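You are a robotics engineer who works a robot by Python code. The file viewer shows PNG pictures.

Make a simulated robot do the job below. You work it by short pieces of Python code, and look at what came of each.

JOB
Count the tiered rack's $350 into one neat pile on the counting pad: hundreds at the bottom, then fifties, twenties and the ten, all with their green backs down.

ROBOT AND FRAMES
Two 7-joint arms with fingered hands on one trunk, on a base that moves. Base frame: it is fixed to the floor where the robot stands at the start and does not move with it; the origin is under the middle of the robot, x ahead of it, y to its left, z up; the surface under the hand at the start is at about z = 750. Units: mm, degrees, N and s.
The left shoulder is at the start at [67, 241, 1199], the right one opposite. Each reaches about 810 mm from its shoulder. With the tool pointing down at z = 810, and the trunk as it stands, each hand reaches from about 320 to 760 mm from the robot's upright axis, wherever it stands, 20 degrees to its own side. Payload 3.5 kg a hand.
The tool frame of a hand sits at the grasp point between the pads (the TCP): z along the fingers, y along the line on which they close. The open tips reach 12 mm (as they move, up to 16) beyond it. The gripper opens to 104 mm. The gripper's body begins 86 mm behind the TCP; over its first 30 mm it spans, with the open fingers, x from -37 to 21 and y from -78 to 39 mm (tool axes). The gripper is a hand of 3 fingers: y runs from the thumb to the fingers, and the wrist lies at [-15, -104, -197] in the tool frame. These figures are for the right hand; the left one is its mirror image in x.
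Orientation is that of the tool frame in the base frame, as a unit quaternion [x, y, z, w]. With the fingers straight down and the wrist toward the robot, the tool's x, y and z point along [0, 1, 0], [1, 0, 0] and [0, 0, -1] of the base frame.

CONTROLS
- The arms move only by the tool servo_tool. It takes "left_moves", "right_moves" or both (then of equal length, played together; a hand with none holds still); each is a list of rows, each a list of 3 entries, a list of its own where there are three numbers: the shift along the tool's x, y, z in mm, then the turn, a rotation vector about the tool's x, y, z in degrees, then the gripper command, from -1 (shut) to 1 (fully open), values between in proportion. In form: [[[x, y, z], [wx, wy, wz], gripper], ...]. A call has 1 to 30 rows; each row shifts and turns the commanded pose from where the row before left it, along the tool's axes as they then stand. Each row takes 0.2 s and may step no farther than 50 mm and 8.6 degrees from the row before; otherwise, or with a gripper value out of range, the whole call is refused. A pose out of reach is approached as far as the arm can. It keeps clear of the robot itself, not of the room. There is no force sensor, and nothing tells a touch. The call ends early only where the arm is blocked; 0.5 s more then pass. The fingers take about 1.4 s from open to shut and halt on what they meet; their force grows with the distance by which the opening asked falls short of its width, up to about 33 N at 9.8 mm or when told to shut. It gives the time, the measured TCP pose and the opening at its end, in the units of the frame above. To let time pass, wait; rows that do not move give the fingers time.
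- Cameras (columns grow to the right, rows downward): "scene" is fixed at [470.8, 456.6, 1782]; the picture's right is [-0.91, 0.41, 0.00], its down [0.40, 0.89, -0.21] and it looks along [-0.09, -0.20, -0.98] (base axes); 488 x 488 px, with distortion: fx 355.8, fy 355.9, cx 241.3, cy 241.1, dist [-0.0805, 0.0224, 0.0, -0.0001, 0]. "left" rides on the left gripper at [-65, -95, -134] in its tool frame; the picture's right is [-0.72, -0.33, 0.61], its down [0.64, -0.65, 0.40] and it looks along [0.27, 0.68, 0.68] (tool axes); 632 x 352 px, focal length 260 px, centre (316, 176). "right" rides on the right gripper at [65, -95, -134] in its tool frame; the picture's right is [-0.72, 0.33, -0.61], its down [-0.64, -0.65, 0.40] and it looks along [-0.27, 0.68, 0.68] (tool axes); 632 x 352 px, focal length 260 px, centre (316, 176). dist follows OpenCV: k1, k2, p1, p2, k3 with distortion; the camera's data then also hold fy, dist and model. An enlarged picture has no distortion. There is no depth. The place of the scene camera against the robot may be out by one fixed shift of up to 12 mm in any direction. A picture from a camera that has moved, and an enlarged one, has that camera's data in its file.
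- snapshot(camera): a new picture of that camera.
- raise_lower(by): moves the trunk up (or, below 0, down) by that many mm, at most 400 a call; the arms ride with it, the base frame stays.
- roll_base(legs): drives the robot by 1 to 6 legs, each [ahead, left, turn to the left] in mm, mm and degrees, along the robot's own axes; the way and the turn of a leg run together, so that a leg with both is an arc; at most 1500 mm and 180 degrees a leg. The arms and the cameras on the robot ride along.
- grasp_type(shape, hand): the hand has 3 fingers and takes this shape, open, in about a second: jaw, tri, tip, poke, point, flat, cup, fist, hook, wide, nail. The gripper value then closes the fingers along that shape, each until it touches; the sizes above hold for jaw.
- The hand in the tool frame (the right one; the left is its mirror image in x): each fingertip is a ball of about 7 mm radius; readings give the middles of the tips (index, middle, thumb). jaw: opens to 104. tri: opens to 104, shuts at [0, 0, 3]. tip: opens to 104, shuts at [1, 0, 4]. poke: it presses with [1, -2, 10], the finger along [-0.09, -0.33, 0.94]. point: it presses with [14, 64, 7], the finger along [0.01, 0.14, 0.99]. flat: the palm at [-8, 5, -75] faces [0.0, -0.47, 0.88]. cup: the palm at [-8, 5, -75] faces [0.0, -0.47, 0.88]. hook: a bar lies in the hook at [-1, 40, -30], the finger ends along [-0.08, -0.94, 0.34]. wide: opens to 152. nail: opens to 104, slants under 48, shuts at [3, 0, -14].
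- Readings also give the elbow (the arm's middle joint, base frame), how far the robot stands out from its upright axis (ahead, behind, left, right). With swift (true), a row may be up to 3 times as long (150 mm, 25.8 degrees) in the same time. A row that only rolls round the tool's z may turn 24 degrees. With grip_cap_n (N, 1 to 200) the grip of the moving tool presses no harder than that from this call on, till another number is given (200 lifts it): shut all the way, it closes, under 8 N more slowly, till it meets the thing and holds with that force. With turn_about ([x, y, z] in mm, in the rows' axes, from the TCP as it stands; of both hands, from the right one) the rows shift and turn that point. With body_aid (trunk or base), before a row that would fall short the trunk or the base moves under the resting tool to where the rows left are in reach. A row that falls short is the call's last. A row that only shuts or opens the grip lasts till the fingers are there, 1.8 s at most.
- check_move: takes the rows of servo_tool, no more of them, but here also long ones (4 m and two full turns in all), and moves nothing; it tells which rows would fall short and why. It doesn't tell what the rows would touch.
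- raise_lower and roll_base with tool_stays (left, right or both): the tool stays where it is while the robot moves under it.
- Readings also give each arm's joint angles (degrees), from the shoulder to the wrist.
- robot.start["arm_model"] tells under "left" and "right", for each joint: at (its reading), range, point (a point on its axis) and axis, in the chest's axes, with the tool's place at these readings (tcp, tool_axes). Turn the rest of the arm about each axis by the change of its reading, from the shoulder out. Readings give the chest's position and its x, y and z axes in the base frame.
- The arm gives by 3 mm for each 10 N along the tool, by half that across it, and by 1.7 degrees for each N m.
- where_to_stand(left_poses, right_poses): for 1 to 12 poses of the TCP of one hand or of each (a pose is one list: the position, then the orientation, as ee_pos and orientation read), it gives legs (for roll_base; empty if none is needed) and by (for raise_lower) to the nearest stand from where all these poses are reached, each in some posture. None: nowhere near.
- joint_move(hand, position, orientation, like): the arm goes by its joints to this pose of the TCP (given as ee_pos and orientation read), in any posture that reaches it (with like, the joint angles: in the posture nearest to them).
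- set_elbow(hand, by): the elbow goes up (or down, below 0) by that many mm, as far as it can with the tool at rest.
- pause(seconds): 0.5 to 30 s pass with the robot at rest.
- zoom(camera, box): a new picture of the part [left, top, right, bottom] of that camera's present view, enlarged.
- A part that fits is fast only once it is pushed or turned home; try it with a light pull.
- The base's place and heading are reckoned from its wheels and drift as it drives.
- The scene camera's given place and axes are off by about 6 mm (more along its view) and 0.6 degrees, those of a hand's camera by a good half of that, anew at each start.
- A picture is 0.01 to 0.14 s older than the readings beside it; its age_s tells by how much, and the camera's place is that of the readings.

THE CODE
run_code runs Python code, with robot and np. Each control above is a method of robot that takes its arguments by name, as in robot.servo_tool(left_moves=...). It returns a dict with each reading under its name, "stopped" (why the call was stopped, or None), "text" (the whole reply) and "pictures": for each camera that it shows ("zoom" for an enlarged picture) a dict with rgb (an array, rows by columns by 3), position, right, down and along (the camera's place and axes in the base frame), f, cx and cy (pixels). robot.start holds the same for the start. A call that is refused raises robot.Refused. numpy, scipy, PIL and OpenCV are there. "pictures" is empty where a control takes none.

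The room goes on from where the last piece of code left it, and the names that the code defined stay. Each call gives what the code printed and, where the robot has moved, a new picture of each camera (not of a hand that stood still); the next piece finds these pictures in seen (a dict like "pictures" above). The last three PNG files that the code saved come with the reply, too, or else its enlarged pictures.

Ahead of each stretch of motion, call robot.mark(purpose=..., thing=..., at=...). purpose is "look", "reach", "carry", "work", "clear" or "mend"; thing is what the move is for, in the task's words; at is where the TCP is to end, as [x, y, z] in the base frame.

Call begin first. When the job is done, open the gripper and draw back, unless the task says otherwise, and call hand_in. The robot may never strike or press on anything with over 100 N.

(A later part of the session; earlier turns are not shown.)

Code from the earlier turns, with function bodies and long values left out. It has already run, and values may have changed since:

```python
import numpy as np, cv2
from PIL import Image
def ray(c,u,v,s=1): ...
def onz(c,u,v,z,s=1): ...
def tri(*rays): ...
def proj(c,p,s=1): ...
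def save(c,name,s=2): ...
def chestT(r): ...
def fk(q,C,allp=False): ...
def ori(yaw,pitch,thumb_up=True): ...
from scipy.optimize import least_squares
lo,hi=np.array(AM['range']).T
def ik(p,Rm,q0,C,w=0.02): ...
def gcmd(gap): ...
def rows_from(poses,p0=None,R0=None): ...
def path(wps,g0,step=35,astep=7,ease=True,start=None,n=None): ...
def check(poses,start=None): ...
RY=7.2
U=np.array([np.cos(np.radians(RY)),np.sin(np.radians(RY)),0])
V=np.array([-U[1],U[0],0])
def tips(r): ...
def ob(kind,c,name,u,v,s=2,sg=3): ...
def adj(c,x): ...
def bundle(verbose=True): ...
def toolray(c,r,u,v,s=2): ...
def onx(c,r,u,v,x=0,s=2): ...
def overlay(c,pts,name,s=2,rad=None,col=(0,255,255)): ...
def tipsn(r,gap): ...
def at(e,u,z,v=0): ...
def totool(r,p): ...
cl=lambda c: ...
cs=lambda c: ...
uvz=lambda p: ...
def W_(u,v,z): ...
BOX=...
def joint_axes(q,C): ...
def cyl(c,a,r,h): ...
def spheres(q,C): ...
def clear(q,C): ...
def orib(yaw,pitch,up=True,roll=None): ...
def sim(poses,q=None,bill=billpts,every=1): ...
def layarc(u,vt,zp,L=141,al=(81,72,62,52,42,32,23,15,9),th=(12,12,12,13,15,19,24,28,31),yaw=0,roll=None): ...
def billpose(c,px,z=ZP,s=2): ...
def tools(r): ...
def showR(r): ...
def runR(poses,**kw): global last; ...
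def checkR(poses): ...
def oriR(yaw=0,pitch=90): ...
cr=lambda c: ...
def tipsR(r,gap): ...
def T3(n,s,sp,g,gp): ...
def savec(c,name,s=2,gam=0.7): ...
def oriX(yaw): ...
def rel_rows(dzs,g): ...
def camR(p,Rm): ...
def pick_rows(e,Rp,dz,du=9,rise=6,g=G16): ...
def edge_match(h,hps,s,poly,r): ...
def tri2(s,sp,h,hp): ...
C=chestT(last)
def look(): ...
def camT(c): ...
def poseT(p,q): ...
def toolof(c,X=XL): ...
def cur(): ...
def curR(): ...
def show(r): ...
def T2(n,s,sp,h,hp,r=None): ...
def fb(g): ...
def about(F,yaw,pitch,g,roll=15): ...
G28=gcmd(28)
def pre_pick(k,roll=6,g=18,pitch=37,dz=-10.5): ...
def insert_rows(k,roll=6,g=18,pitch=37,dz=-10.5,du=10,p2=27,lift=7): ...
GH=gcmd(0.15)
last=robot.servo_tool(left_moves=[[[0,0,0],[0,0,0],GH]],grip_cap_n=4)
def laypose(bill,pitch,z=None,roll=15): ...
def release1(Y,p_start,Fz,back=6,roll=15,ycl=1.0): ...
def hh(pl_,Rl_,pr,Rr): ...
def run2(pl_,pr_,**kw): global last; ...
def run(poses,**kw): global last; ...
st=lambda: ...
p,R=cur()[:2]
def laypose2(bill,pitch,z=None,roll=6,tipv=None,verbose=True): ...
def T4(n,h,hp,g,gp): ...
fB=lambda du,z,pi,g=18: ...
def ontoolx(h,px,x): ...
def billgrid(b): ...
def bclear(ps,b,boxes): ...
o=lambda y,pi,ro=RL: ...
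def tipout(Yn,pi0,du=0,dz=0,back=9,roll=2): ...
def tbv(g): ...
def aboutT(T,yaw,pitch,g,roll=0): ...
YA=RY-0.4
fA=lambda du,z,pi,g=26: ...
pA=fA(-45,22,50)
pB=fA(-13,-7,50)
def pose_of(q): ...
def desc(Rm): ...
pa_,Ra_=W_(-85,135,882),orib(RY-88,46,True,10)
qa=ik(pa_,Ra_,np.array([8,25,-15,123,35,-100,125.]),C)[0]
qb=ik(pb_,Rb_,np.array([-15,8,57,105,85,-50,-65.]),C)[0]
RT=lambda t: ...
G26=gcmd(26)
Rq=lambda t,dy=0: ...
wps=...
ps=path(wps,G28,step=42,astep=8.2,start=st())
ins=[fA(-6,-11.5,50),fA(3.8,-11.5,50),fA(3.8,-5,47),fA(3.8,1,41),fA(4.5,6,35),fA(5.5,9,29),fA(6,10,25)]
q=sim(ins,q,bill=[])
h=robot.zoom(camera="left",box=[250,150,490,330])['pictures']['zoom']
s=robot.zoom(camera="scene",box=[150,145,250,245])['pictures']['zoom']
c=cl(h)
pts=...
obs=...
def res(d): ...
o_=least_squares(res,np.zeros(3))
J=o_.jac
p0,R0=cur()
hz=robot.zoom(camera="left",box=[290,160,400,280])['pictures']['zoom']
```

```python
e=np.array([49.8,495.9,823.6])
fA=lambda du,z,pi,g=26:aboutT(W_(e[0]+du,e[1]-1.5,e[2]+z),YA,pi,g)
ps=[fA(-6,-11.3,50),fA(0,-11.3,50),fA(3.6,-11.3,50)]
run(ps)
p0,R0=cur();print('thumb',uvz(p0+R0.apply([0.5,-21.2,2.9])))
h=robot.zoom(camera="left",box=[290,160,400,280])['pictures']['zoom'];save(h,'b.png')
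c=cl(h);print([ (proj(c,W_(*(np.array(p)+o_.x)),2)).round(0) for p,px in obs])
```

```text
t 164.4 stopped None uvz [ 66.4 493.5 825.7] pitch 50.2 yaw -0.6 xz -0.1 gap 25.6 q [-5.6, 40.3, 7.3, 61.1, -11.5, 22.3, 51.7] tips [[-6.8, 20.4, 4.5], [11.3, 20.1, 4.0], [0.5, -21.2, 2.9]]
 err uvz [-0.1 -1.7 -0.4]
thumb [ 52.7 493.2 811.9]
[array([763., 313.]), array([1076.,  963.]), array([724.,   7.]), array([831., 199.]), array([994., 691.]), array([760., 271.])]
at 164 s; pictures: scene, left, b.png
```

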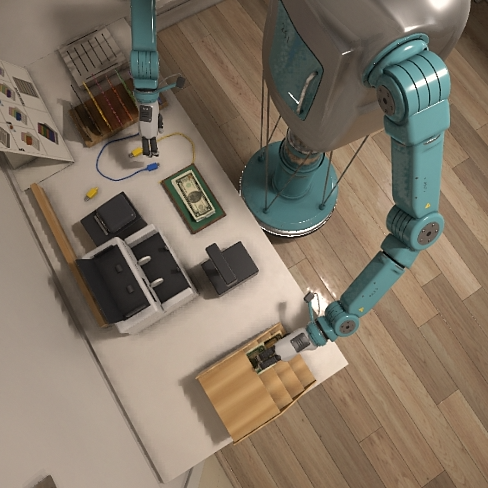

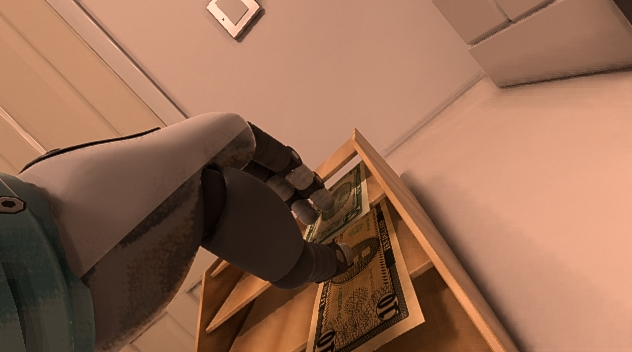

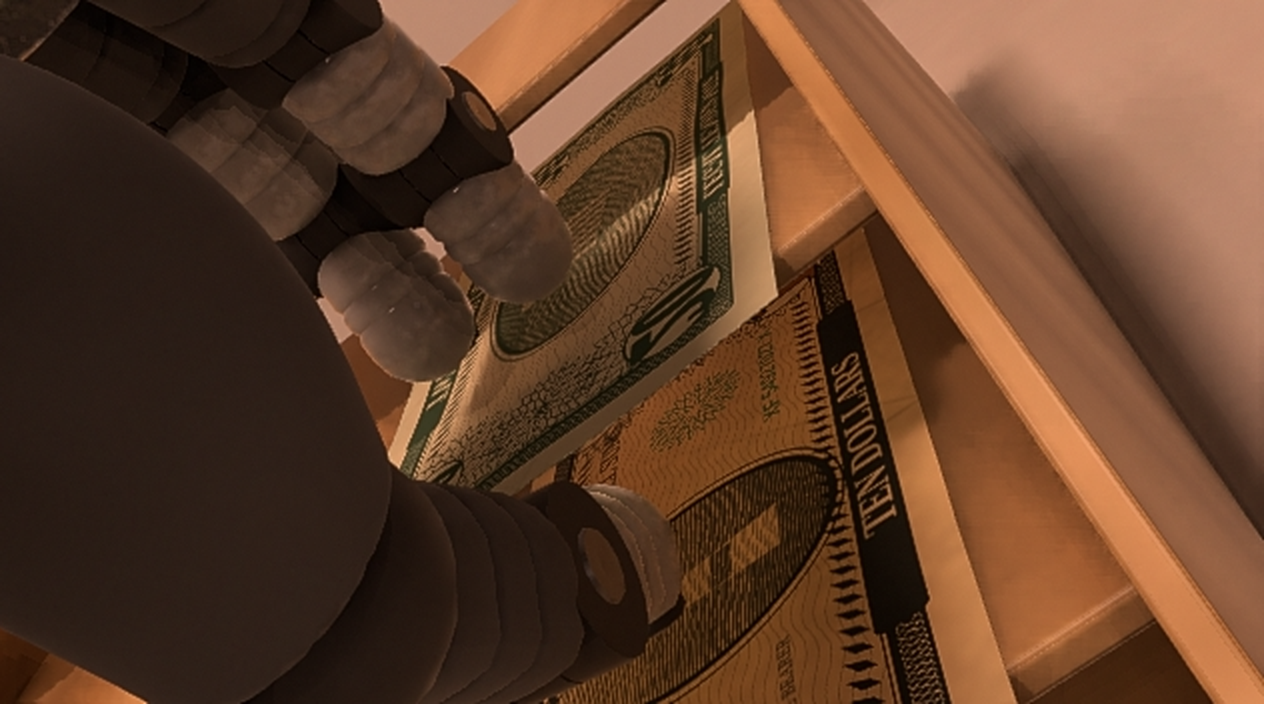

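```python
s=robot.zoom(camera="scene",box=[240,325,300,385])['pictures']['zoom']
c2=cs(s);p0,R0=cur()
pts=[p0+R0.apply(t) for t in last['left_fingertips']]
im=np.array(Image.fromarray(s['rgb']).resize((976,976),Image.LANCZOS))
for p in pts:
    uv=proj(c2,p,2);cv2.circle(im,tuple(int(round(x)) for x in uv),int(7*c2['f']*2/np.linalg.norm(p-c2['position'])),(0,255,255),1)
for p in [W_(51.4,461.1,821.5),W_(51.9,527.1,821.5)]:
    cv2.circle(im,tuple(int(round(x)) for x in proj(c2,p,2)),4,(255,0,0),1)
Image.fromarray(im).save('a.png')
obs2=[((51.4,461.1,821.5),(778,295)),((22,461.5,795.5),(1010,672)),((64,461,821),(773,255))]
o2=least_squares(lambda d:np.concatenate([proj(c,W_(*(np.array(p)+d)),2)-np.array(px) for p,px in obs2]),np.zeros(3));print(o2.x,o2.fun.round(1),np.sqrt(np.diag(np.linalg.inv(o2.jac.T@o2.jac)))*3)
```

```text
[-1.6 -0.3  2.6] [-1.3  1.2  1.1 -0.7 -0.1 -0.3] [1.  0.3 0.5]
at 164 s; pictures: a.png
```

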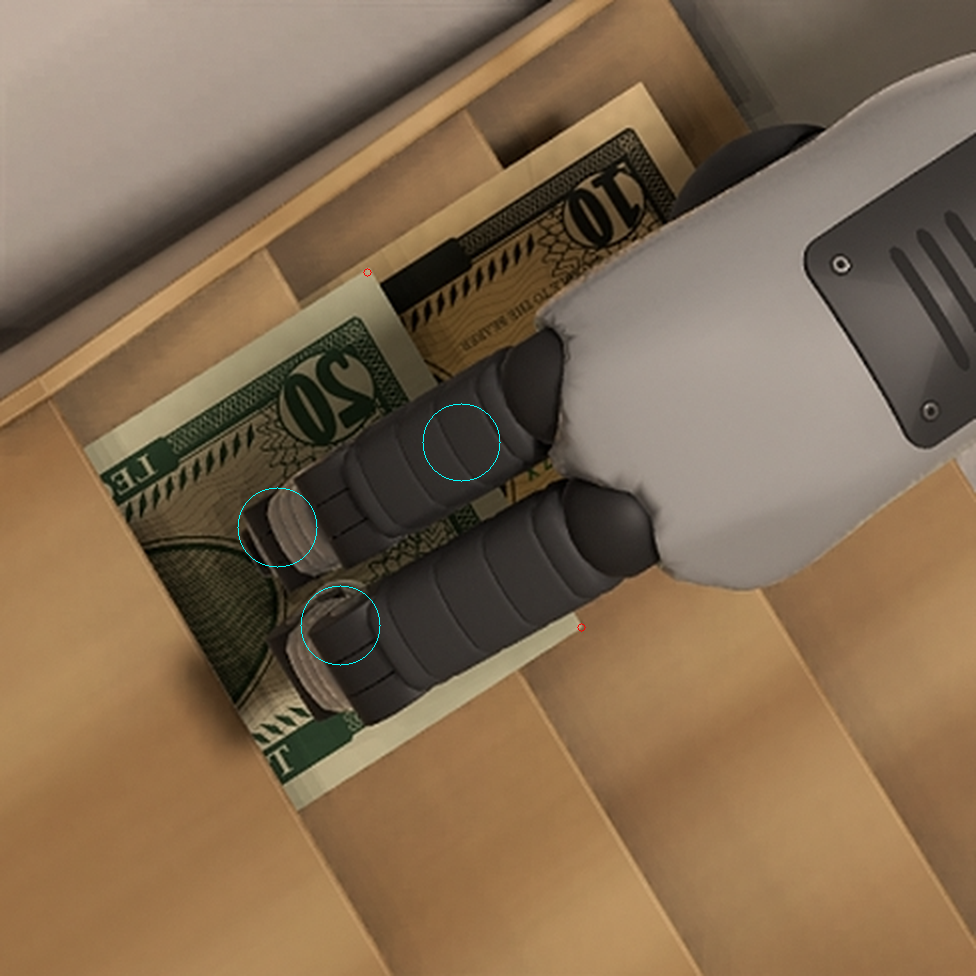

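```python
e=np.array([49.8,495.9,824.0])
ps=[fA(5.5,-10.5,50),fA(5.4,-6,49),fA(5.4,-1,45),fA(6.1,4,39,23),fA(9,8,32,19),fA(12.5,10,25,15)]
sim(ps,bill=[])
run(ps)
p0,R0=cur();print('thumb',uvz(p0+R0.apply(last['left_fingertips'][2])))
h=robot.zoom(camera="left",box=[290,160,400,280])['pictures']['zoom'];save(h,'b.png')
s=robot.zoom(camera="scene",box=[240,325,300,385])['pictures']['zoom'];save(s,'a.png')
```

```text
0 [ 69.2 494.3 829.3] [ -5.  41.   7.  61. -11.  22.  52.] 0.0 (np.float64(21.6), 'fing', 't4') bill 0 
1 [ 68.8 494.3 834.1] [ -6.  40.   8.  62. -11.  23.  51.] 0.0 (np.float64(20.6), 'fing', 't4') bill 0 
2 [ 67.6 494.3 840. ] [ -6.  38.  11.  60. -11.  27.  48.] 0.0 (np.float64(21.2), 'fing', 't4') bill 0 
3 [ 65.6 494.3 845. ] [ -4.  34.  15.  56. -10.  36.  43.] 0.0 (np.float64(23.5), 'fing', 't4') bill 0 
4 [ 65.3 494.4 848.4] [ 1. 32. 17. 46. -9. 47. 39.] 0.0 (np.float64(24.4), 'fing', 't4') bill 0 
5 [ 65.9 494.4 849.2] [10. 31. 17. 29. -9. 63. 34.] 0.0 (np.float64(24.4), 'fing', 't4') bill 0 
t 166.1 stopped None uvz [ 65.8 493.2 849.2] pitch 24.8 yaw -0.4 xz -0.0 gap 19.8 q [10.9, 30.4, 19.2, 27.9, -11.7, 64.2, 35.0] tips [[-6.0, 15.0, 2.5], [10.9, 16.4, 2.6], [-0.7, -15.1, 2.3]]
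 err uvz [ 0.6 -0.9 -0.7]
thumb [ 62.2 492.8 833.9]
at 166 s; pictures: scene, left, b.png, a.png
```

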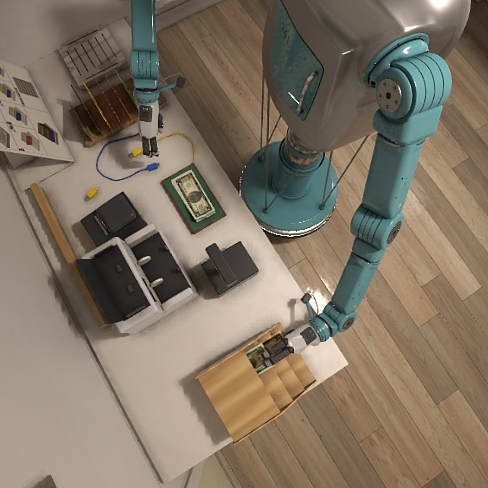

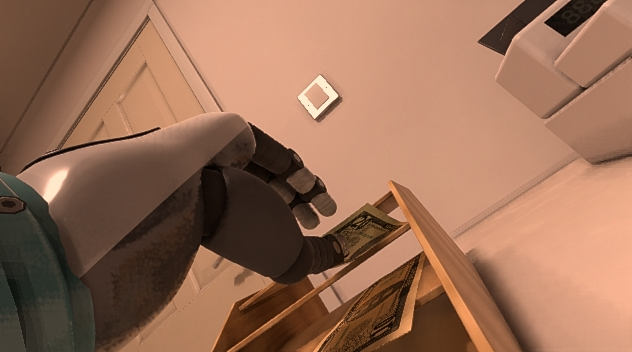

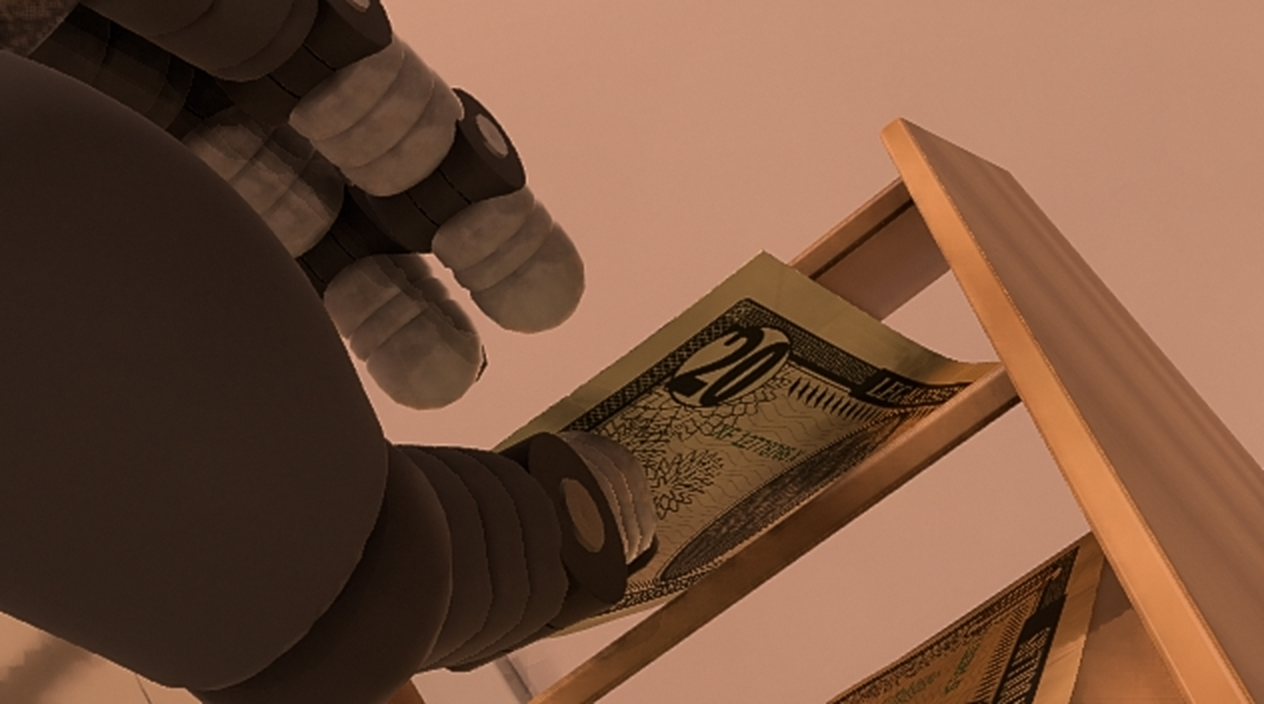

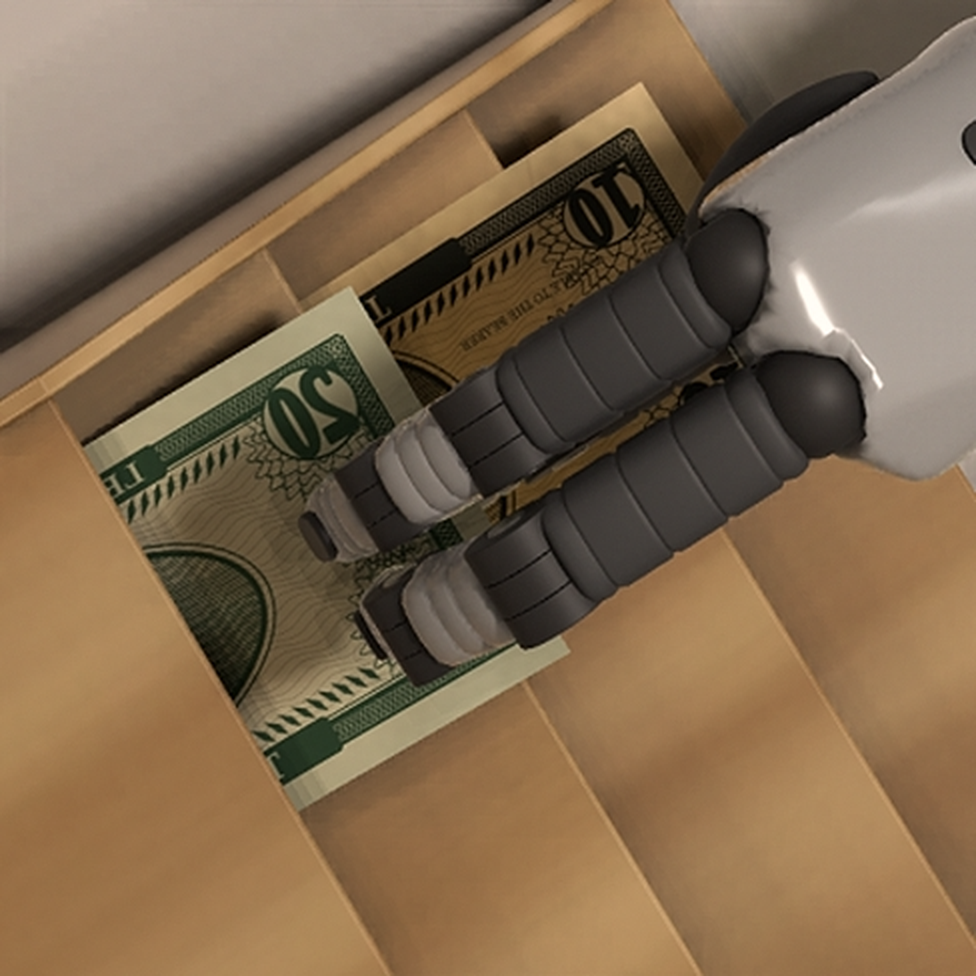

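```python
t=T2('right corner',s,(353,287),h,(763,250))
p0,R0=cur()
pl_=onz(cs(s),570,652,uvz(p0+R0.apply(t))[2],2);print('left corner',uvz(pl_),totool(toolof(h),pl_))
```

```text
right corner [ 55.1 460.3 842.6] [0.1, 0.1] tool [-33.2 -10.1  -7.6]
left corner [ 55.8 526.3 842.6] [32.8 -9.9 -7.4]
at 166 s; pictures: none, as the robot has not moved
```

```python
p0,R0=st()
run([(p0,R0,GH)])
h=robot.zoom(camera="left",box=[270,150,470,300])['pictures']['zoom'];save(h,'b.png')
s=robot.zoom(camera="scene",box=[240,325,300,385])['pictures']['zoom'];save(s,'a.png')
```

```text
t 167.7 stopped None uvz [ 65.8 493.5 848.7] pitch 25.1 yaw -0.5 xz -0.1 gap 0.0 q [10.8, 30.5, 19.2, 28.2, -11.8, 63.9, 35.1] tips [[-5.6, 4.1, 3.1], [11.3, 2.4, 3.6], [-0.1, -7.7, 3.9]]
 err uvz [ 0.3 -0.4 -0.5]
at 168 s; pictures: scene, left, b.png, a.png
```

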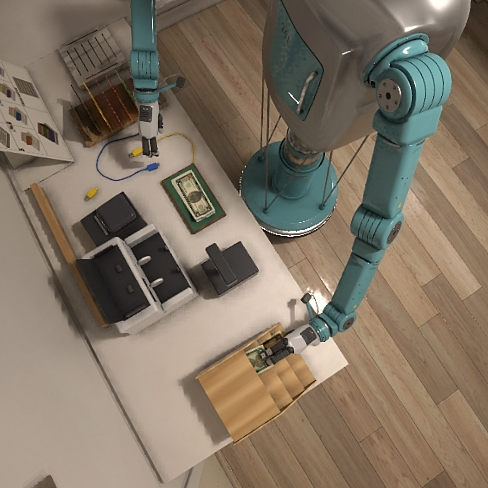

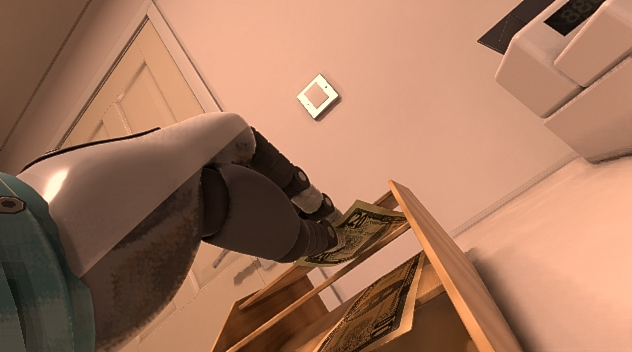

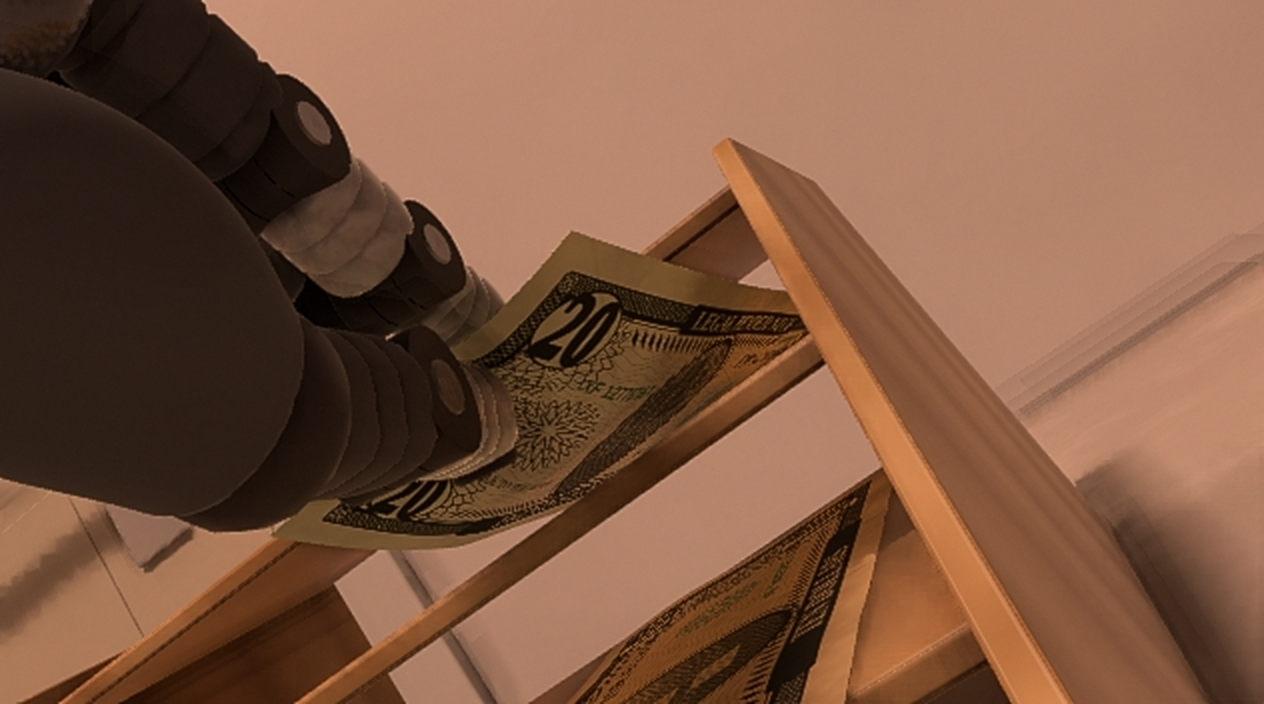

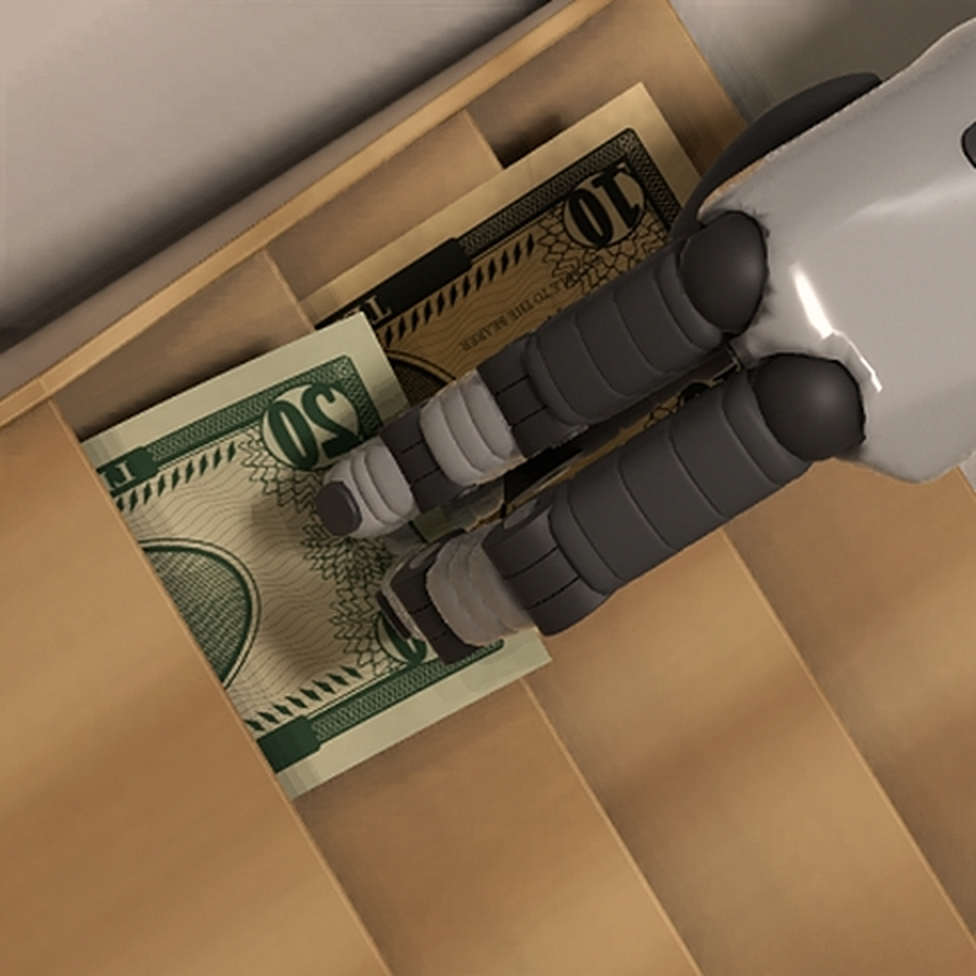

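```python
T2('right corner',s,(361,311),h,(573,231));T2('left corner',s,(551,660),h,(274,533))
oT=lambda pi,y=0:ori(YA+y,pi,False)
wps=[(W_(15,494,849),oT(23),GH),(W_(-42,494,853),oT(20),GH),(W_(-56,493,885),oT(20),GH),(W_(-62,490,920),oT(22),GH)]
ps=path(wps,GH,step=30,start=st())
sim(ps,bill=[])
print(robot.check_move(left_moves=rows_from(ps,*st()))['text'][:200])
robot.mark(purpose="carry",thing="green-side-up twenty",at=[float(x) for x in W_(-2,55,804)])
run(ps)
h=robot.zoom(camera="left",box=[250,130,570,352])['pictures']['zoom'];save(h,'b.png')
s=robot.zoom(camera="scene",box=[235,300,335,400])['pictures']['zoom'];save(s,'a.png')
```

```text
right corner [ 56.1 464.  847.9] [0.3, 0.3] tool [-29.8  -4.8  -8.8]
left corner [ 59.3 525.5 841.5] [0.4, 0.4] tool [31.8 -9.4 -3.7]
0 [ 51.2 493.9 848.8] [  7.  30.  21.  33. -11.  63.  35.] 0.0 (np.float64(29.1), 'fing', 'wR3') bill 0 
1 [ 21.4 494.  849. ] [ 0. 28. 23. 39. -9. 64. 35.] 0.0 (np.float64(30.0), 'fing', 'wR2') bill 0 
2 [-10.8 494.2 849.7] [-5. 27. 25. 43. -8. 66. 35.] 0.0 (np.float64(43.7), 'fing', 'wR2') bill 0 
3 [-39.6 494.1 852.5] [-10.  26.  27.  45.  -7.  69.  35.] 0.0 (np.float64(49.8), 'fing', 'wR') bill 0 
4 [-53.5 493.4 875.2] [-17.  24.  30.  57.  -5.  64.  36.] 0.0 (np.float64(71.7), 'fing', 'wR') bill 0 
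5 [-60.3 491.5 905.1] [-24.  23.  32.  71.  -5.  56.  38.] 0.0 (np.float64(99.1), 'fing', 'wR') bill 0 
6 [-62. 490. 920.] [-27.  23.  33.  77.  -4.  52.  39.] 0.0 (np.float64(112.7), 'fing', 'wR') bill 0 
every row is in reach
left fingertips at the last pose, as now bent (base frame): [[327.0, 549.0, 920.0], [325.0, 566.0, 920.0], [322.0, 555.0, 911.0]]
t 169.6 stopped None uvz [-63.4 489.4 920.9] pitch 22.1 yaw -0.3 xz -0.1 gap 0.0 q [-27.1, 22.8, 33.9, 76.8, -4.5, 51.6, 39.7] tips [[-6.5, 2.0, 3.4], [11.3, 2.4, 3.6], [1.5, -8.0, 4.4]]
 err uvz [-1.6  1.5  0.7]
at 170 s; pictures: scene, left, b.png, a.png
```

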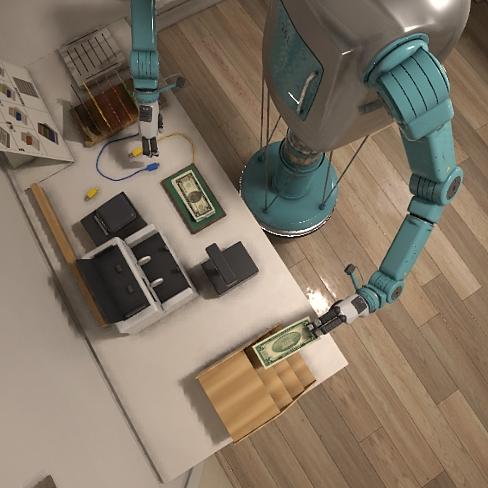

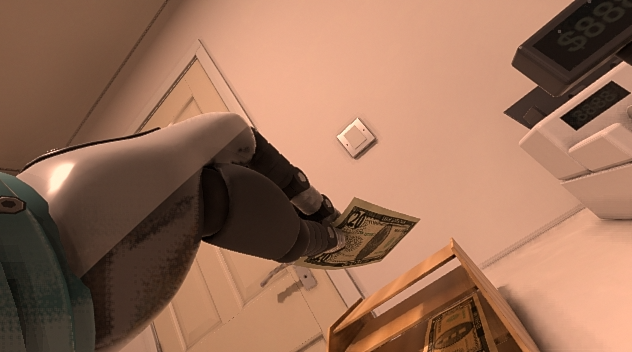

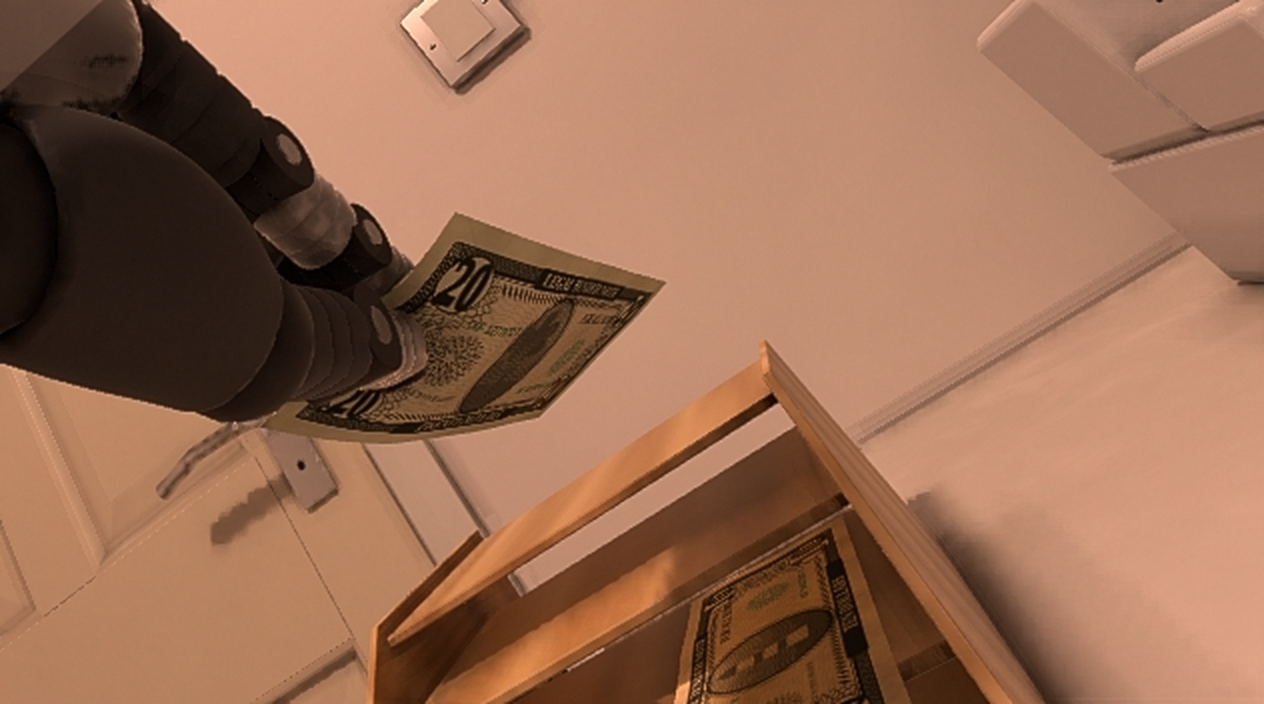

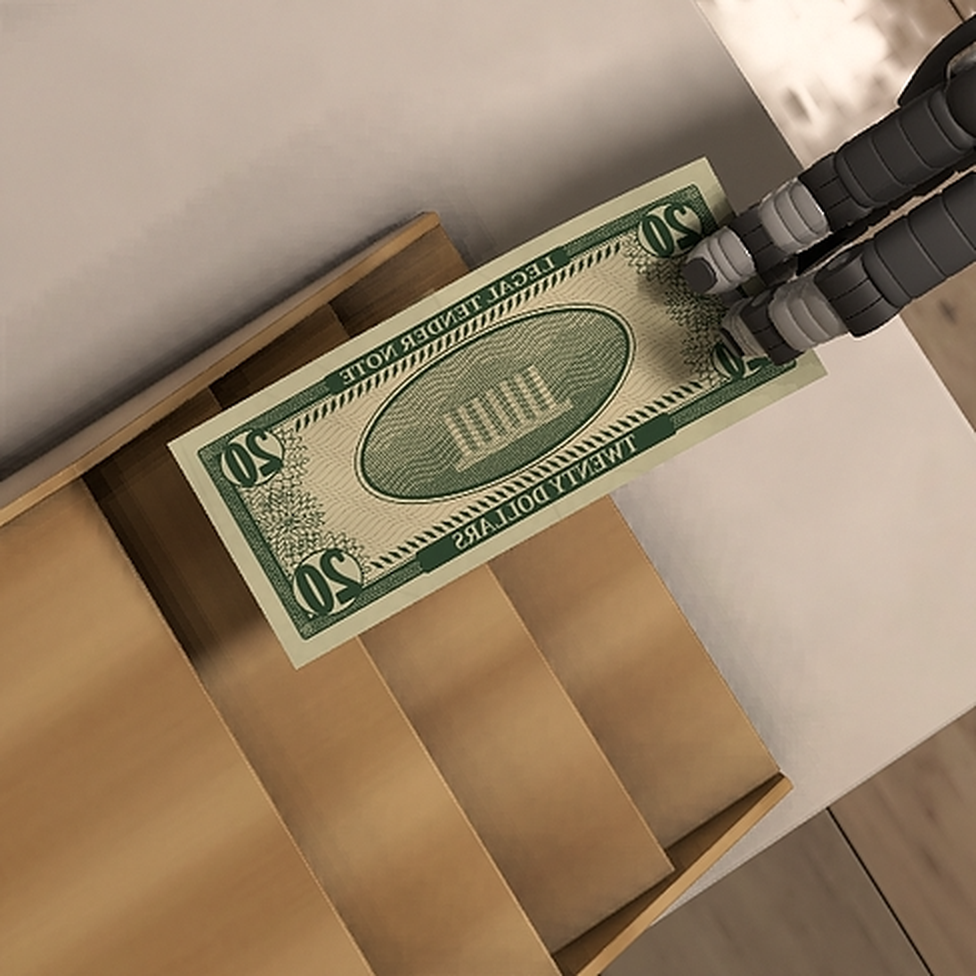

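```python
b6=[T2('tip r',s,(167,443),h,(665,283)),T2('tip l',s,(297,668),h,(540,416)),T2('held l',s,(828,373),h,(264,426)),T2('held r',s,(705,157),h,(456,212))]
b6d=[R.from_euler('x',-25,degrees=True).apply(x) for x in b6]
print(b6d)
Rend=orib(RY-89,24,True,2)
wps=[(W_(-100,455,945),ori(YA-8,42,False),GH),(W_(-130,370,955),Rq(0.8,6),GH),(W_(-130,285,952),Rq(0.6,10),GH),(W_(-115,205,940),Rq(0.35,12),GH),(W_(-75,125,915),orib(RY-89,30,True,14),GH),(W_(-16,60,890),Rend,GH)]
ps=path(wps,GH,step=36,astep=7.5,start=st())
sim(ps,bill=b6);print(len(ps))
print(bclear(ps,b6,BOX));print(bclear(ps,b6d,BOX))
print([round(x[1].apply([1,0,0])[2],2) for x in ps])
```

```text
tip r [ 80.8 451.1 895.5] [1.2, 1.2] tool [-39.7  30.7 143.5]
tip l [ 82.1 515.6 883.6] [0.2, 0.2] tool [ 24.7  20.  148.9]
held l [-70.6 522.6 912.7] [0.2, 0.2] tool [ 31.1 -10.1  -3.7]
held r [-72.8 461.9 921.9] [1.0, 1.0] tool [-29.6  -2.3  -8.9]
[array([-39.7,  88.4, 117.1]), array([ 24.7,  81.1, 126.5]), array([ 31.1, -10.7,   0.9]), array([-29.6,  -5.8,  -7.1])]
0 [-70.1 485.5 925.6] [-31.  24.  34.  82.  -5.  47.  42.] 0.0 (np.float64(118.9), 'fing', 'wR') bill 30 [ 72.6 473.9 885.8]
1 [-84.2 474.3 935.5] [-40.  26.  35.  92.  -5.  40.  46.] 0.0 (np.float64(130.6), 'fing', 'wR') bill 36 [ 52.1 456.6 879.1]
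2 [-95.9 461.4 942.9] [-48.  30.  35. 100.  -6.  33.  50.] 0.0 (np.float64(140.8), 'fing', 'wR') bill 32 [ 31.8 438.  870.7]
3 [-104.5  446.5  946.9] [-55.  33.  36. 105.  -4.  27.  54.] 0.0 (np.float64(146.0), 'fing', 'wR') bill 22 [ 14.9 416.  863.9]
4 [-112.6  429.5  950.1] [-60.  35.  36. 110.  -2.  24.  59.] 0.0 (np.float64(151.2), 'fing', 'wR') bill 38 [ -0.5 389.9 860.9]
5 [-119.9  410.9  952.6] [-65.  38.  36. 114.   1.  20.  64.] 0.0 (np.float64(157.3), 'fing', 'wR') bill 56 [-15.6 361.7 858.9]
6 [-125.9  391.4  954.3] [-66.  37.  37. 117. -13.  17.  84.] 0.0 (np.float64(158.9), 'fing', 'panel') bill 47 [-29.8 332.3 857.6]
7 [-129.8  371.6  955. ] [-66.  37.  38. 120. -30.  16. 107.] 0.0 (np.float64(153.5), 'fing', 'panel') bill 31 [-42.2 302.5 856.9]
8 [-131.6  351.1  954.8] [-66.  38.  38. 123. -49.  16. 132.] 0.0 (np.float64(143.7), 'fing', 'panel') bill 14 [-53.3 273.3 855.4]
9 [-131.9  329.6  954.2] [-66.  40.  37. 125. -65.  16. 155.] 0.0 (np.float64(133.3), 'fing', 'panel') bill 25 [-63.1 243.  854.9]
10 [-131.3  308.2  953.3] [-66.  44.  35. 127. -74.  16. 172.] 0.8 (np.float64(124.4), 'fing', 'panel') bill 36 [-71.8 213.1 855.8]
11 [-130.2  288.3  952.2] [-66.  49.  33. 125. -67.  16. 172.] 7.3 (np.float64(118.0), 'fing', 'panel') bill 46 [-79.9 184.8 858.2]
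12 [-128.8  270.6  950.9] [-66.  54.  29. 124. -59.  13. 172.] 19.1 (np.float64(112.8), 'fing', 'panel') bill 58 [-85.2 164.4 856.6]
13 [-126.6  254.1  948.9] [-66.  62.  24. 124. -50.   7. 172.] 29.1 (np.float64(106.3), 'fing', 'panel') bill 73 [-89.1 146.  854. ]
14 [-123.6  238.3  946.4] [-66.  64.  30. 134.  52. -22.  81.] 0.1 (np.float64(107.8), 'fing', 'panel') bill 79 [-92.3 128.2 851.8]
15 [-119.9  222.7  943.6] [-59.  67.  25. 134.  53. -28.  90.] 0.0 (np.float64(104.7), 'fing', 'panel') bill 79 [-94.6 110.2 849.9]
16 [-115.5  206.8  940.4] [-51.  72.  17. 134.  54. -32.  99.] 0.0 (np.float64(101.4), 'fing', 'panel') bill 80 [-95.9  91.8 848.5]
17 [-110.3  190.9  936.7] [-37.  71.   5. 134.  53. -40. 107.] 0.0 (np.float64(97.7), 'back', 'panel') bill 79 [-91.9  75.7 844.7]
18 [-103.8  175.3  932.2] [-23.  67.  -4. 133.  54. -51. 112.] 0.0 (np.float64(92.3), 'fing', 'dbase') bill 77 [-86.1  60.3 839.9]
19 [-95.7 159.4 927. ] [-12.  61. -11. 132.  55. -60. 117.] 0.0 (np.float64(84.6), 'fing', 'dbase') bill 75 [-78.8  44.4 834.4]
20 [-85.7 142.2 921. ] [ -4.  55. -16. 129.  55. -68. 123.] 0.0 (np.float64(76.7), 'fing', 'dbase') bill 72 [-69.6  27.3 828.2]
21 [-73.6 122.9 914.3] [  4.  49. -21. 125.  56. -75. 127.] 0.0 (np.float64(70.1), 'back', 'panel') bill 68 [-58.5   7.6 821.8]
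22 [-54.9 100.  905.8] [ 10.  44. -24. 118.  57. -78. 128.] 0.0 (np.float64(54.6), 'back', 'panel') bill 66 [-41.9 -18.5 817.2]
23 [-29.7  73.8 895.5] [ 16.  37. -27. 110.  58. -80. 129.] 0.0 (np.float64(41.6), 'back', 'panel') bill 60 [-18.5 -47.9 811. ]
24 [-16.  60. 890.] [ 19.  34. -28. 105.  59. -81. 129.] 0.0 (np.float64(38.2), 'back', 'panel') bill 55 [ -5.5 -63.2 807.6]
25
[(30, 'wR3'), (25, 'wR3'), (32, 'wR2'), (22, 'wR2'), (38, 'wR2'), (56, 'dbase'), (45, 'dbase'), (29, 'dbase'), (14, 'dbase'), (25, 'dbase'), (36, 'dbase'), (46, 'dbase'), (58, 'dbase'), (73, 'dbase'), (79, 'table'), (79, 'table'), (80, 'table'), (79, 'table'), (77, 'table'), (75, 'table'), (72, 'table'), (68, 'table'), (66, 'table'), (60, 'table'), (55, 'table')]
[(90, 'wR3'), (81, 'wR3'), (68, 'wR3'), (59, 'wR3'), (61, 'wR3'), (44, 'panel'), (28, 'panel'), (28, 'panel'), (33, 'panel'), (34, 'dbase'), (27, 'dbase'), (21, 'dbase'), (12, 'dbase'), (8, 'dbase'), (26, 'dbase'), (45, 'dbase'), (59, 'table'), (53, 'table'), (46, 'table'), (40, 'table'), (34, 'table'), (28, 'table'), (23, 'table'), (17, 'table'), (13, 'table')]
[np.float64(0.0), np.float64(0.01), np.float64(0.0), np.float64(-0.06), np.float64(-0.17), np.float64(-0.27), np.float64(-0.37), np.float64(-0.47), np.float64(-0.55), np.float64(-0.62), np.float64(-0.68), np.float64(-0.73), np.float64(-0.74), np.float64(-0.73), np.float64(-0.7), np.float64(-0.66), np.float64(-0.61), np.float64(-0.55), np.float64(-0.47), np.float64(-0.39), np.float64(-0.3), np.float64(-0.2), np.float64(-0.14), np.float64(-0.07), np.float64(-0.03)]
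at 170 s; pictures: none, as the robot has not moved
```

```python
qs=np.array(last['left_joint angles'])
pe,Re=W_(-25,60,925),orib(RY-89,22,True,2)
qe=ik(pe,Re,np.array([12,28,-20,110,55,-82,122.]),C)[0];print(qe.round())
b6h=[b6[2],b6[3]]
def hang(p,Rm): return p+Rm.apply([0,0,15])-np.array([0,0,135.])
def evalq(q):
    p,Rm=pose_of(q);return p,Rm
from scipy.interpolate import CubicSpline
def jpath(dq,n=21):
    return [qs*(1-t)+qe*t+4*t*(1-t)*dq[:7]+4*t*(1-t)*(1-2*t)*dq[7:] for t in np.linspace(0,1,n)]
for q in jpath(np.zeros(14),11):
    p,Rm=pose_of(q);print(uvz(p),desc(Rm),clear(q,C),bclear([(p,Rm,0)],b6,BOX))
```

```text
[ 16.  30. -18. 111.  58. -89. 128.]
[-63.2 491.8 921.3] pitch 22 yaw -0 y.z 0.93 x.z 0.00 (np.float64(114.7), 'fing', 'wR') [(34, 'wR3')]
[-15.8 477.5 916.3] pitch 25 yaw -6 y.z 0.86 x.z -0.30 (np.float64(85.8), 'fing', 'wR2') [(17, 't4')]
[ 26.8 452.5 910.4] pitch 26 yaw -14 y.z 0.70 x.z -0.57 (np.float64(50.4), 'fing', 'wR3') [(0, 't4')]
[ 63.2 416.  904.4] pitch 25 yaw -23 y.z 0.46 x.z -0.78 (np.float64(29.5), 'fing', 'wR3') [(24, 'wR3')]
[ 91.1 368.5 899.7] pitch 24 yaw -32 y.z 0.16 x.z -0.90 (np.float64(43.9), 'fing', 'wR3') [(38, 'counter')]
[108.1 312.  897.5] pitch 21 yaw -42 y.z -0.14 x.z -0.92 (np.float64(35.2), 'fing', 'counter') [(0, 'counter')]
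[111.2 250.1 898.2] pitch 19 yaw -51 y.z -0.42 x.z -0.85 (np.float64(-8.7), 'back', 'panel') [(0, 'counter')]
[ 98.7 187.8 902. ] pitch 17 yaw -60 y.z -0.66 x.z -0.69 (np.float64(-22.0), 'back', 'panel') [(0, 'counter')]
[ 70.2 131.2 908.3] pitch 17 yaw -69 y.z -0.82 x.z -0.49 (np.float64(-22.0), 'back', 'panel') [(0, 'counter')]
[ 27.5  86.8 916.2] pitch 19 yaw -78 y.z -0.91 x.z -0.26 (np.float64(2.0), 'back', 'panel') [(40, 'counter')]
[-25.  60. 925.] pitch 22 yaw -89 y.z -0.93 x.z -0.03 (np.float64(45.4), 'back', 'panel') [(94, 'table')]
at 170 s; pictures: none, as the robot has not moved
```

```python
import time
BL=np.array([v[0] for v in BOX.values()],float);BH=np.array([v[1] for v in BOX.values()],float)
M3=np.array([U,V,[0,0,1.]]);O3=W_(0,0,0)
def dist(Pw):
    X=(np.asarray(Pw)-O3)@M3.T
    d=np.maximum(BL[None]-X[:,None],X[:,None]-BH[None])
    return (np.linalg.norm(np.maximum(d,0),axis=2)+np.minimum(d.max(2),0)).min(1)
bg=np.array(billgrid(b6));bgd=np.array(billgrid([R.from_euler('x',-15,degrees=True).apply(x) for x in b6]))
hp_=np.array([[0,0,0],[0,35,-26],[0,33,-55],[0,17,-82],[0,-5,-100],[-69,-105,-144],[15,-104,-197.]]);hr_=np.array([9,18,18,30,30,21,58])
def cost(dq):
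    Q=jpath(dq,15);r=[];PP=[];RR=[]
    for i,q in enumerate(Q):
        p,Rm=pose_of(q);PP.append(p);RR.append(Rm)
        r.append(2*max(0,50-(dist(p+Rm.apply(hp_))-hr_).min()))
        r.append(2*max(0,32-dist(p+Rm.apply(bg)).min()))
        r.append(2*max(0,20-dist(p+Rm.apply(bgd)).min()))
        hg=[p+Rm.apply([x,0,12])-np.array([0,0,138.]) for x in (-33,33)]
        r.append(1*max(0,10-dist(hg).min()) if i>3 else 0)
        r.append(60*max(0,abs(Rm.apply([1,0,0])[2])-0.75))
        r+=list(2*np.maximum(0,np.maximum(lo+14-q,q-hi+12)))
    r+=list(0.35*np.linalg.norm(np.diff(PP,axis=0),axis=1))
    r+=[1.5*np.degrees((RR[i].inv()*RR[i+1]).magnitude()) for i in range(14)]
    r+=list(0.6*np.diff(Q,axis=0).ravel())
    return np.array(r)
t0=time.time()
x0=np.zeros(14);x0[:7]=[-35,20,15,25,0,0,0]
op=least_squares(cost,x0,max_nfev=25,diff_step=None,x_scale=10);print(time.time()-t0,op.cost,op.x.round())
for q in jpath(op.x,13):
    p,Rm=pose_of(q);print(uvz(p).round(),q.round(),desc(Rm),clear(q,C)[0],bclear([(p,Rm,0)],b6,BOX))
```

```text
2.770005464553833 12332.390508614379 [-24. -24.  18.  25. -21.   4.  16.   9.  -6.  -9. -17.   7.  52.   6.]
[-63. 492. 921.] [-27.  23.  34.  77.  -4.  52.  40.] pitch 22 yaw -0 y.z 0.93 x.z 0.00 114.7 [(34, 'wR3')]
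[-84. 430. 928.] [-29.  14.  33.  83.  -4.  54.  53.] pitch 15 yaw -12 y.z 0.91 x.z -0.32 120.6 [(40, 'wR3')]
[-90. 397. 939.] [-30.   8.  32.  90.  -3.  50.  66.] pitch 10 yaw -17 y.z 0.80 x.z -0.58 134.0 [(38, 'panel')]
[-83. 384. 947.] [-31.   4.  31.  98.  -2.  39.  76.] pitch 8 yaw -19 y.z 0.62 x.z -0.77 123.1 [(36, 'panel')]
[-68. 380. 948.] [-32.   1.  30. 106.  -0.  24.  85.] pitch 8 yaw -19 y.z 0.39 x.z -0.91 110.6 [(49, 'panel')]
[-52. 376. 943.] [-32.   1.  28. 113.   2.   5.  93.] pitch 10 yaw -19 y.z 0.11 x.z -0.98 96.4 [(54, 'panel')]
[-37. 359. 931.] [-30.   2.  26. 119.   6. -15. 100.] pitch 13 yaw -21 y.z -0.17 x.z -0.96 75.0 [(39, 'panel')]
[-26. 325. 916.] [-27.   4.  23. 124.  10. -35. 106.] pitch 18 yaw -26 y.z -0.43 x.z -0.85 43.7 [(17, 'dbase')]
[-21. 272. 906.] [-23.   7.  18. 127.  16. -54. 112.] pitch 21 yaw -35 y.z -0.64 x.z -0.68 30.2 [(0, 'pole')]
[-23. 209. 902.] [-17.  12.  12. 127.  24. -71. 116.] pitch 24 yaw -48 y.z -0.78 x.z -0.48 33.5 [(12, 'panel')]
[-30. 146. 907.] [ -8.  17.   4. 125.  33. -83. 120.] pitch 24 yaw -63 y.z -0.86 x.z -0.30 49.6 [(57, 'counter')]
[-35.  94. 915.] [  2.  23.  -6. 120.  44. -90. 124.] pitch 24 yaw -78 y.z -0.90 x.z -0.15 51.0 [(83, 'table')]
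[-25.  60. 925.] [ 16.  30. -18. 111.  58. -89. 128.] pitch 22 yaw -89 y.z -0.93 x.z -0.03 45.4 [(94, 'table')]
at 170 s; pictures: none, as the robot has not moved
```

```python
def trial(wps,step=36,astep=7.5,verbose=False):
    ps=path(wps,GH,step=step,astep=astep,start=st());q=np.array(last['left_joint angles']);Q=[q];er=0;cb=[];ch=[];cd=[]
    for p,Rm,g in ps:
        q,e_=ik(p,Rm,q,C);Q.append(q);er=max(er,e_)
        cb.append(dist(p+Rm.apply(bg)).min());cd.append(dist(p+Rm.apply(bgd)).min());ch.append((dist(p+Rm.apply(hp_))-hr_).min())
        if verbose: print(uvz(p).round(),q.round(),desc(Rm),round(cb[-1]),round(cd[-1]),round(ch[-1]))
    Q=np.array(Q)
    print('n',len(ps),'err %.1f'%er,'maxstep',np.abs(np.diff(Q,axis=0)).max().round(),'limit margin',np.minimum(Q-lo,hi-Q).min().round(),'bill',round(min(cb)),round(min(cd)),'hand',round(min(ch)),'end',Q[-1].round(),'tors %.2f'%max(abs(x[1].apply([1,0,0])[2]) for x in ps))
    return ps
END=(pe,Re,GH)
mk=lambda y,pi,ro:orib(RY+y,pi,True,ro)
def rollof(Rm):
    z=Rm.apply([0,0,1]);pi=np.degrees(np.arcsin(-z[2]));y=np.degrees(np.arctan2(z@V,z@U));return y,pi,np.degrees((mk(y,pi,0).inv()*Rm).as_rotvec()[2])
for t in (0.35,0.6,0.8,0.98): print(t,np.round(rollof(RT(t))))
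V1={}
V1['A']=[(W_(-95,480,948),mk(-5,38,172),GH),(W_(-112,430,948),mk(-42,46,135),GH),(W_(-115,365,940),mk(-72,40,90),GH),(W_(-108,280,930),mk(-86,32,50),GH),(W_(-85,165,925),mk(-89,26,16),GH),END]
V1['B']=[(W_(-92,470,945),mk(-8,32,165),GH),(W_(-102,420,942),mk(-35,38,125),GH),(W_(-108,360,935),mk(-62,36,80),GH),(W_(-105,280,928),mk(-80,30,42),GH),(W_(-85,165,925),mk(-88,25,12),GH),END]
V1['C']=[(W_(-90,460,940),mk(-10,28,160),GH),(W_(-98,410,938),mk(-30,32,118),GH),(W_(-104,350,932),mk(-55,32,75),GH),(W_(-102,270,927),mk(-75,28,38),GH),(W_(-82,160,925),mk(-87,24,10),GH),END]
for k,w in V1.items(): print(k);trial(w)
```

```text
0.35 [-104.   34.   47.]
0.6 [-88.  42.  89.]
0.8 [-52.  50. 132.]
0.98 [ -6.  51. 175.]
A
n 25 err 35.1 maxstep 80.0 limit margin 0.0 bill 15 1 hand 41 end [-66. 147.  21. 112. 164.  -4.  90.] tors 0.77
B
n 24 err 35.6 maxstep 91.0 limit margin 0.0 bill 1 -10 hand 41 end [-66. 147.  21. 112. 164.  -4.  90.] tors 0.80
C
n 25 err 0.0 maxstep 26.0 limit margin 1.0 bill -2 -13 hand 41 end [ 21.  40. -30. 111.  64. -79. 134.] tors 0.83
at 170 s; pictures: none, as the robot has not moved
```

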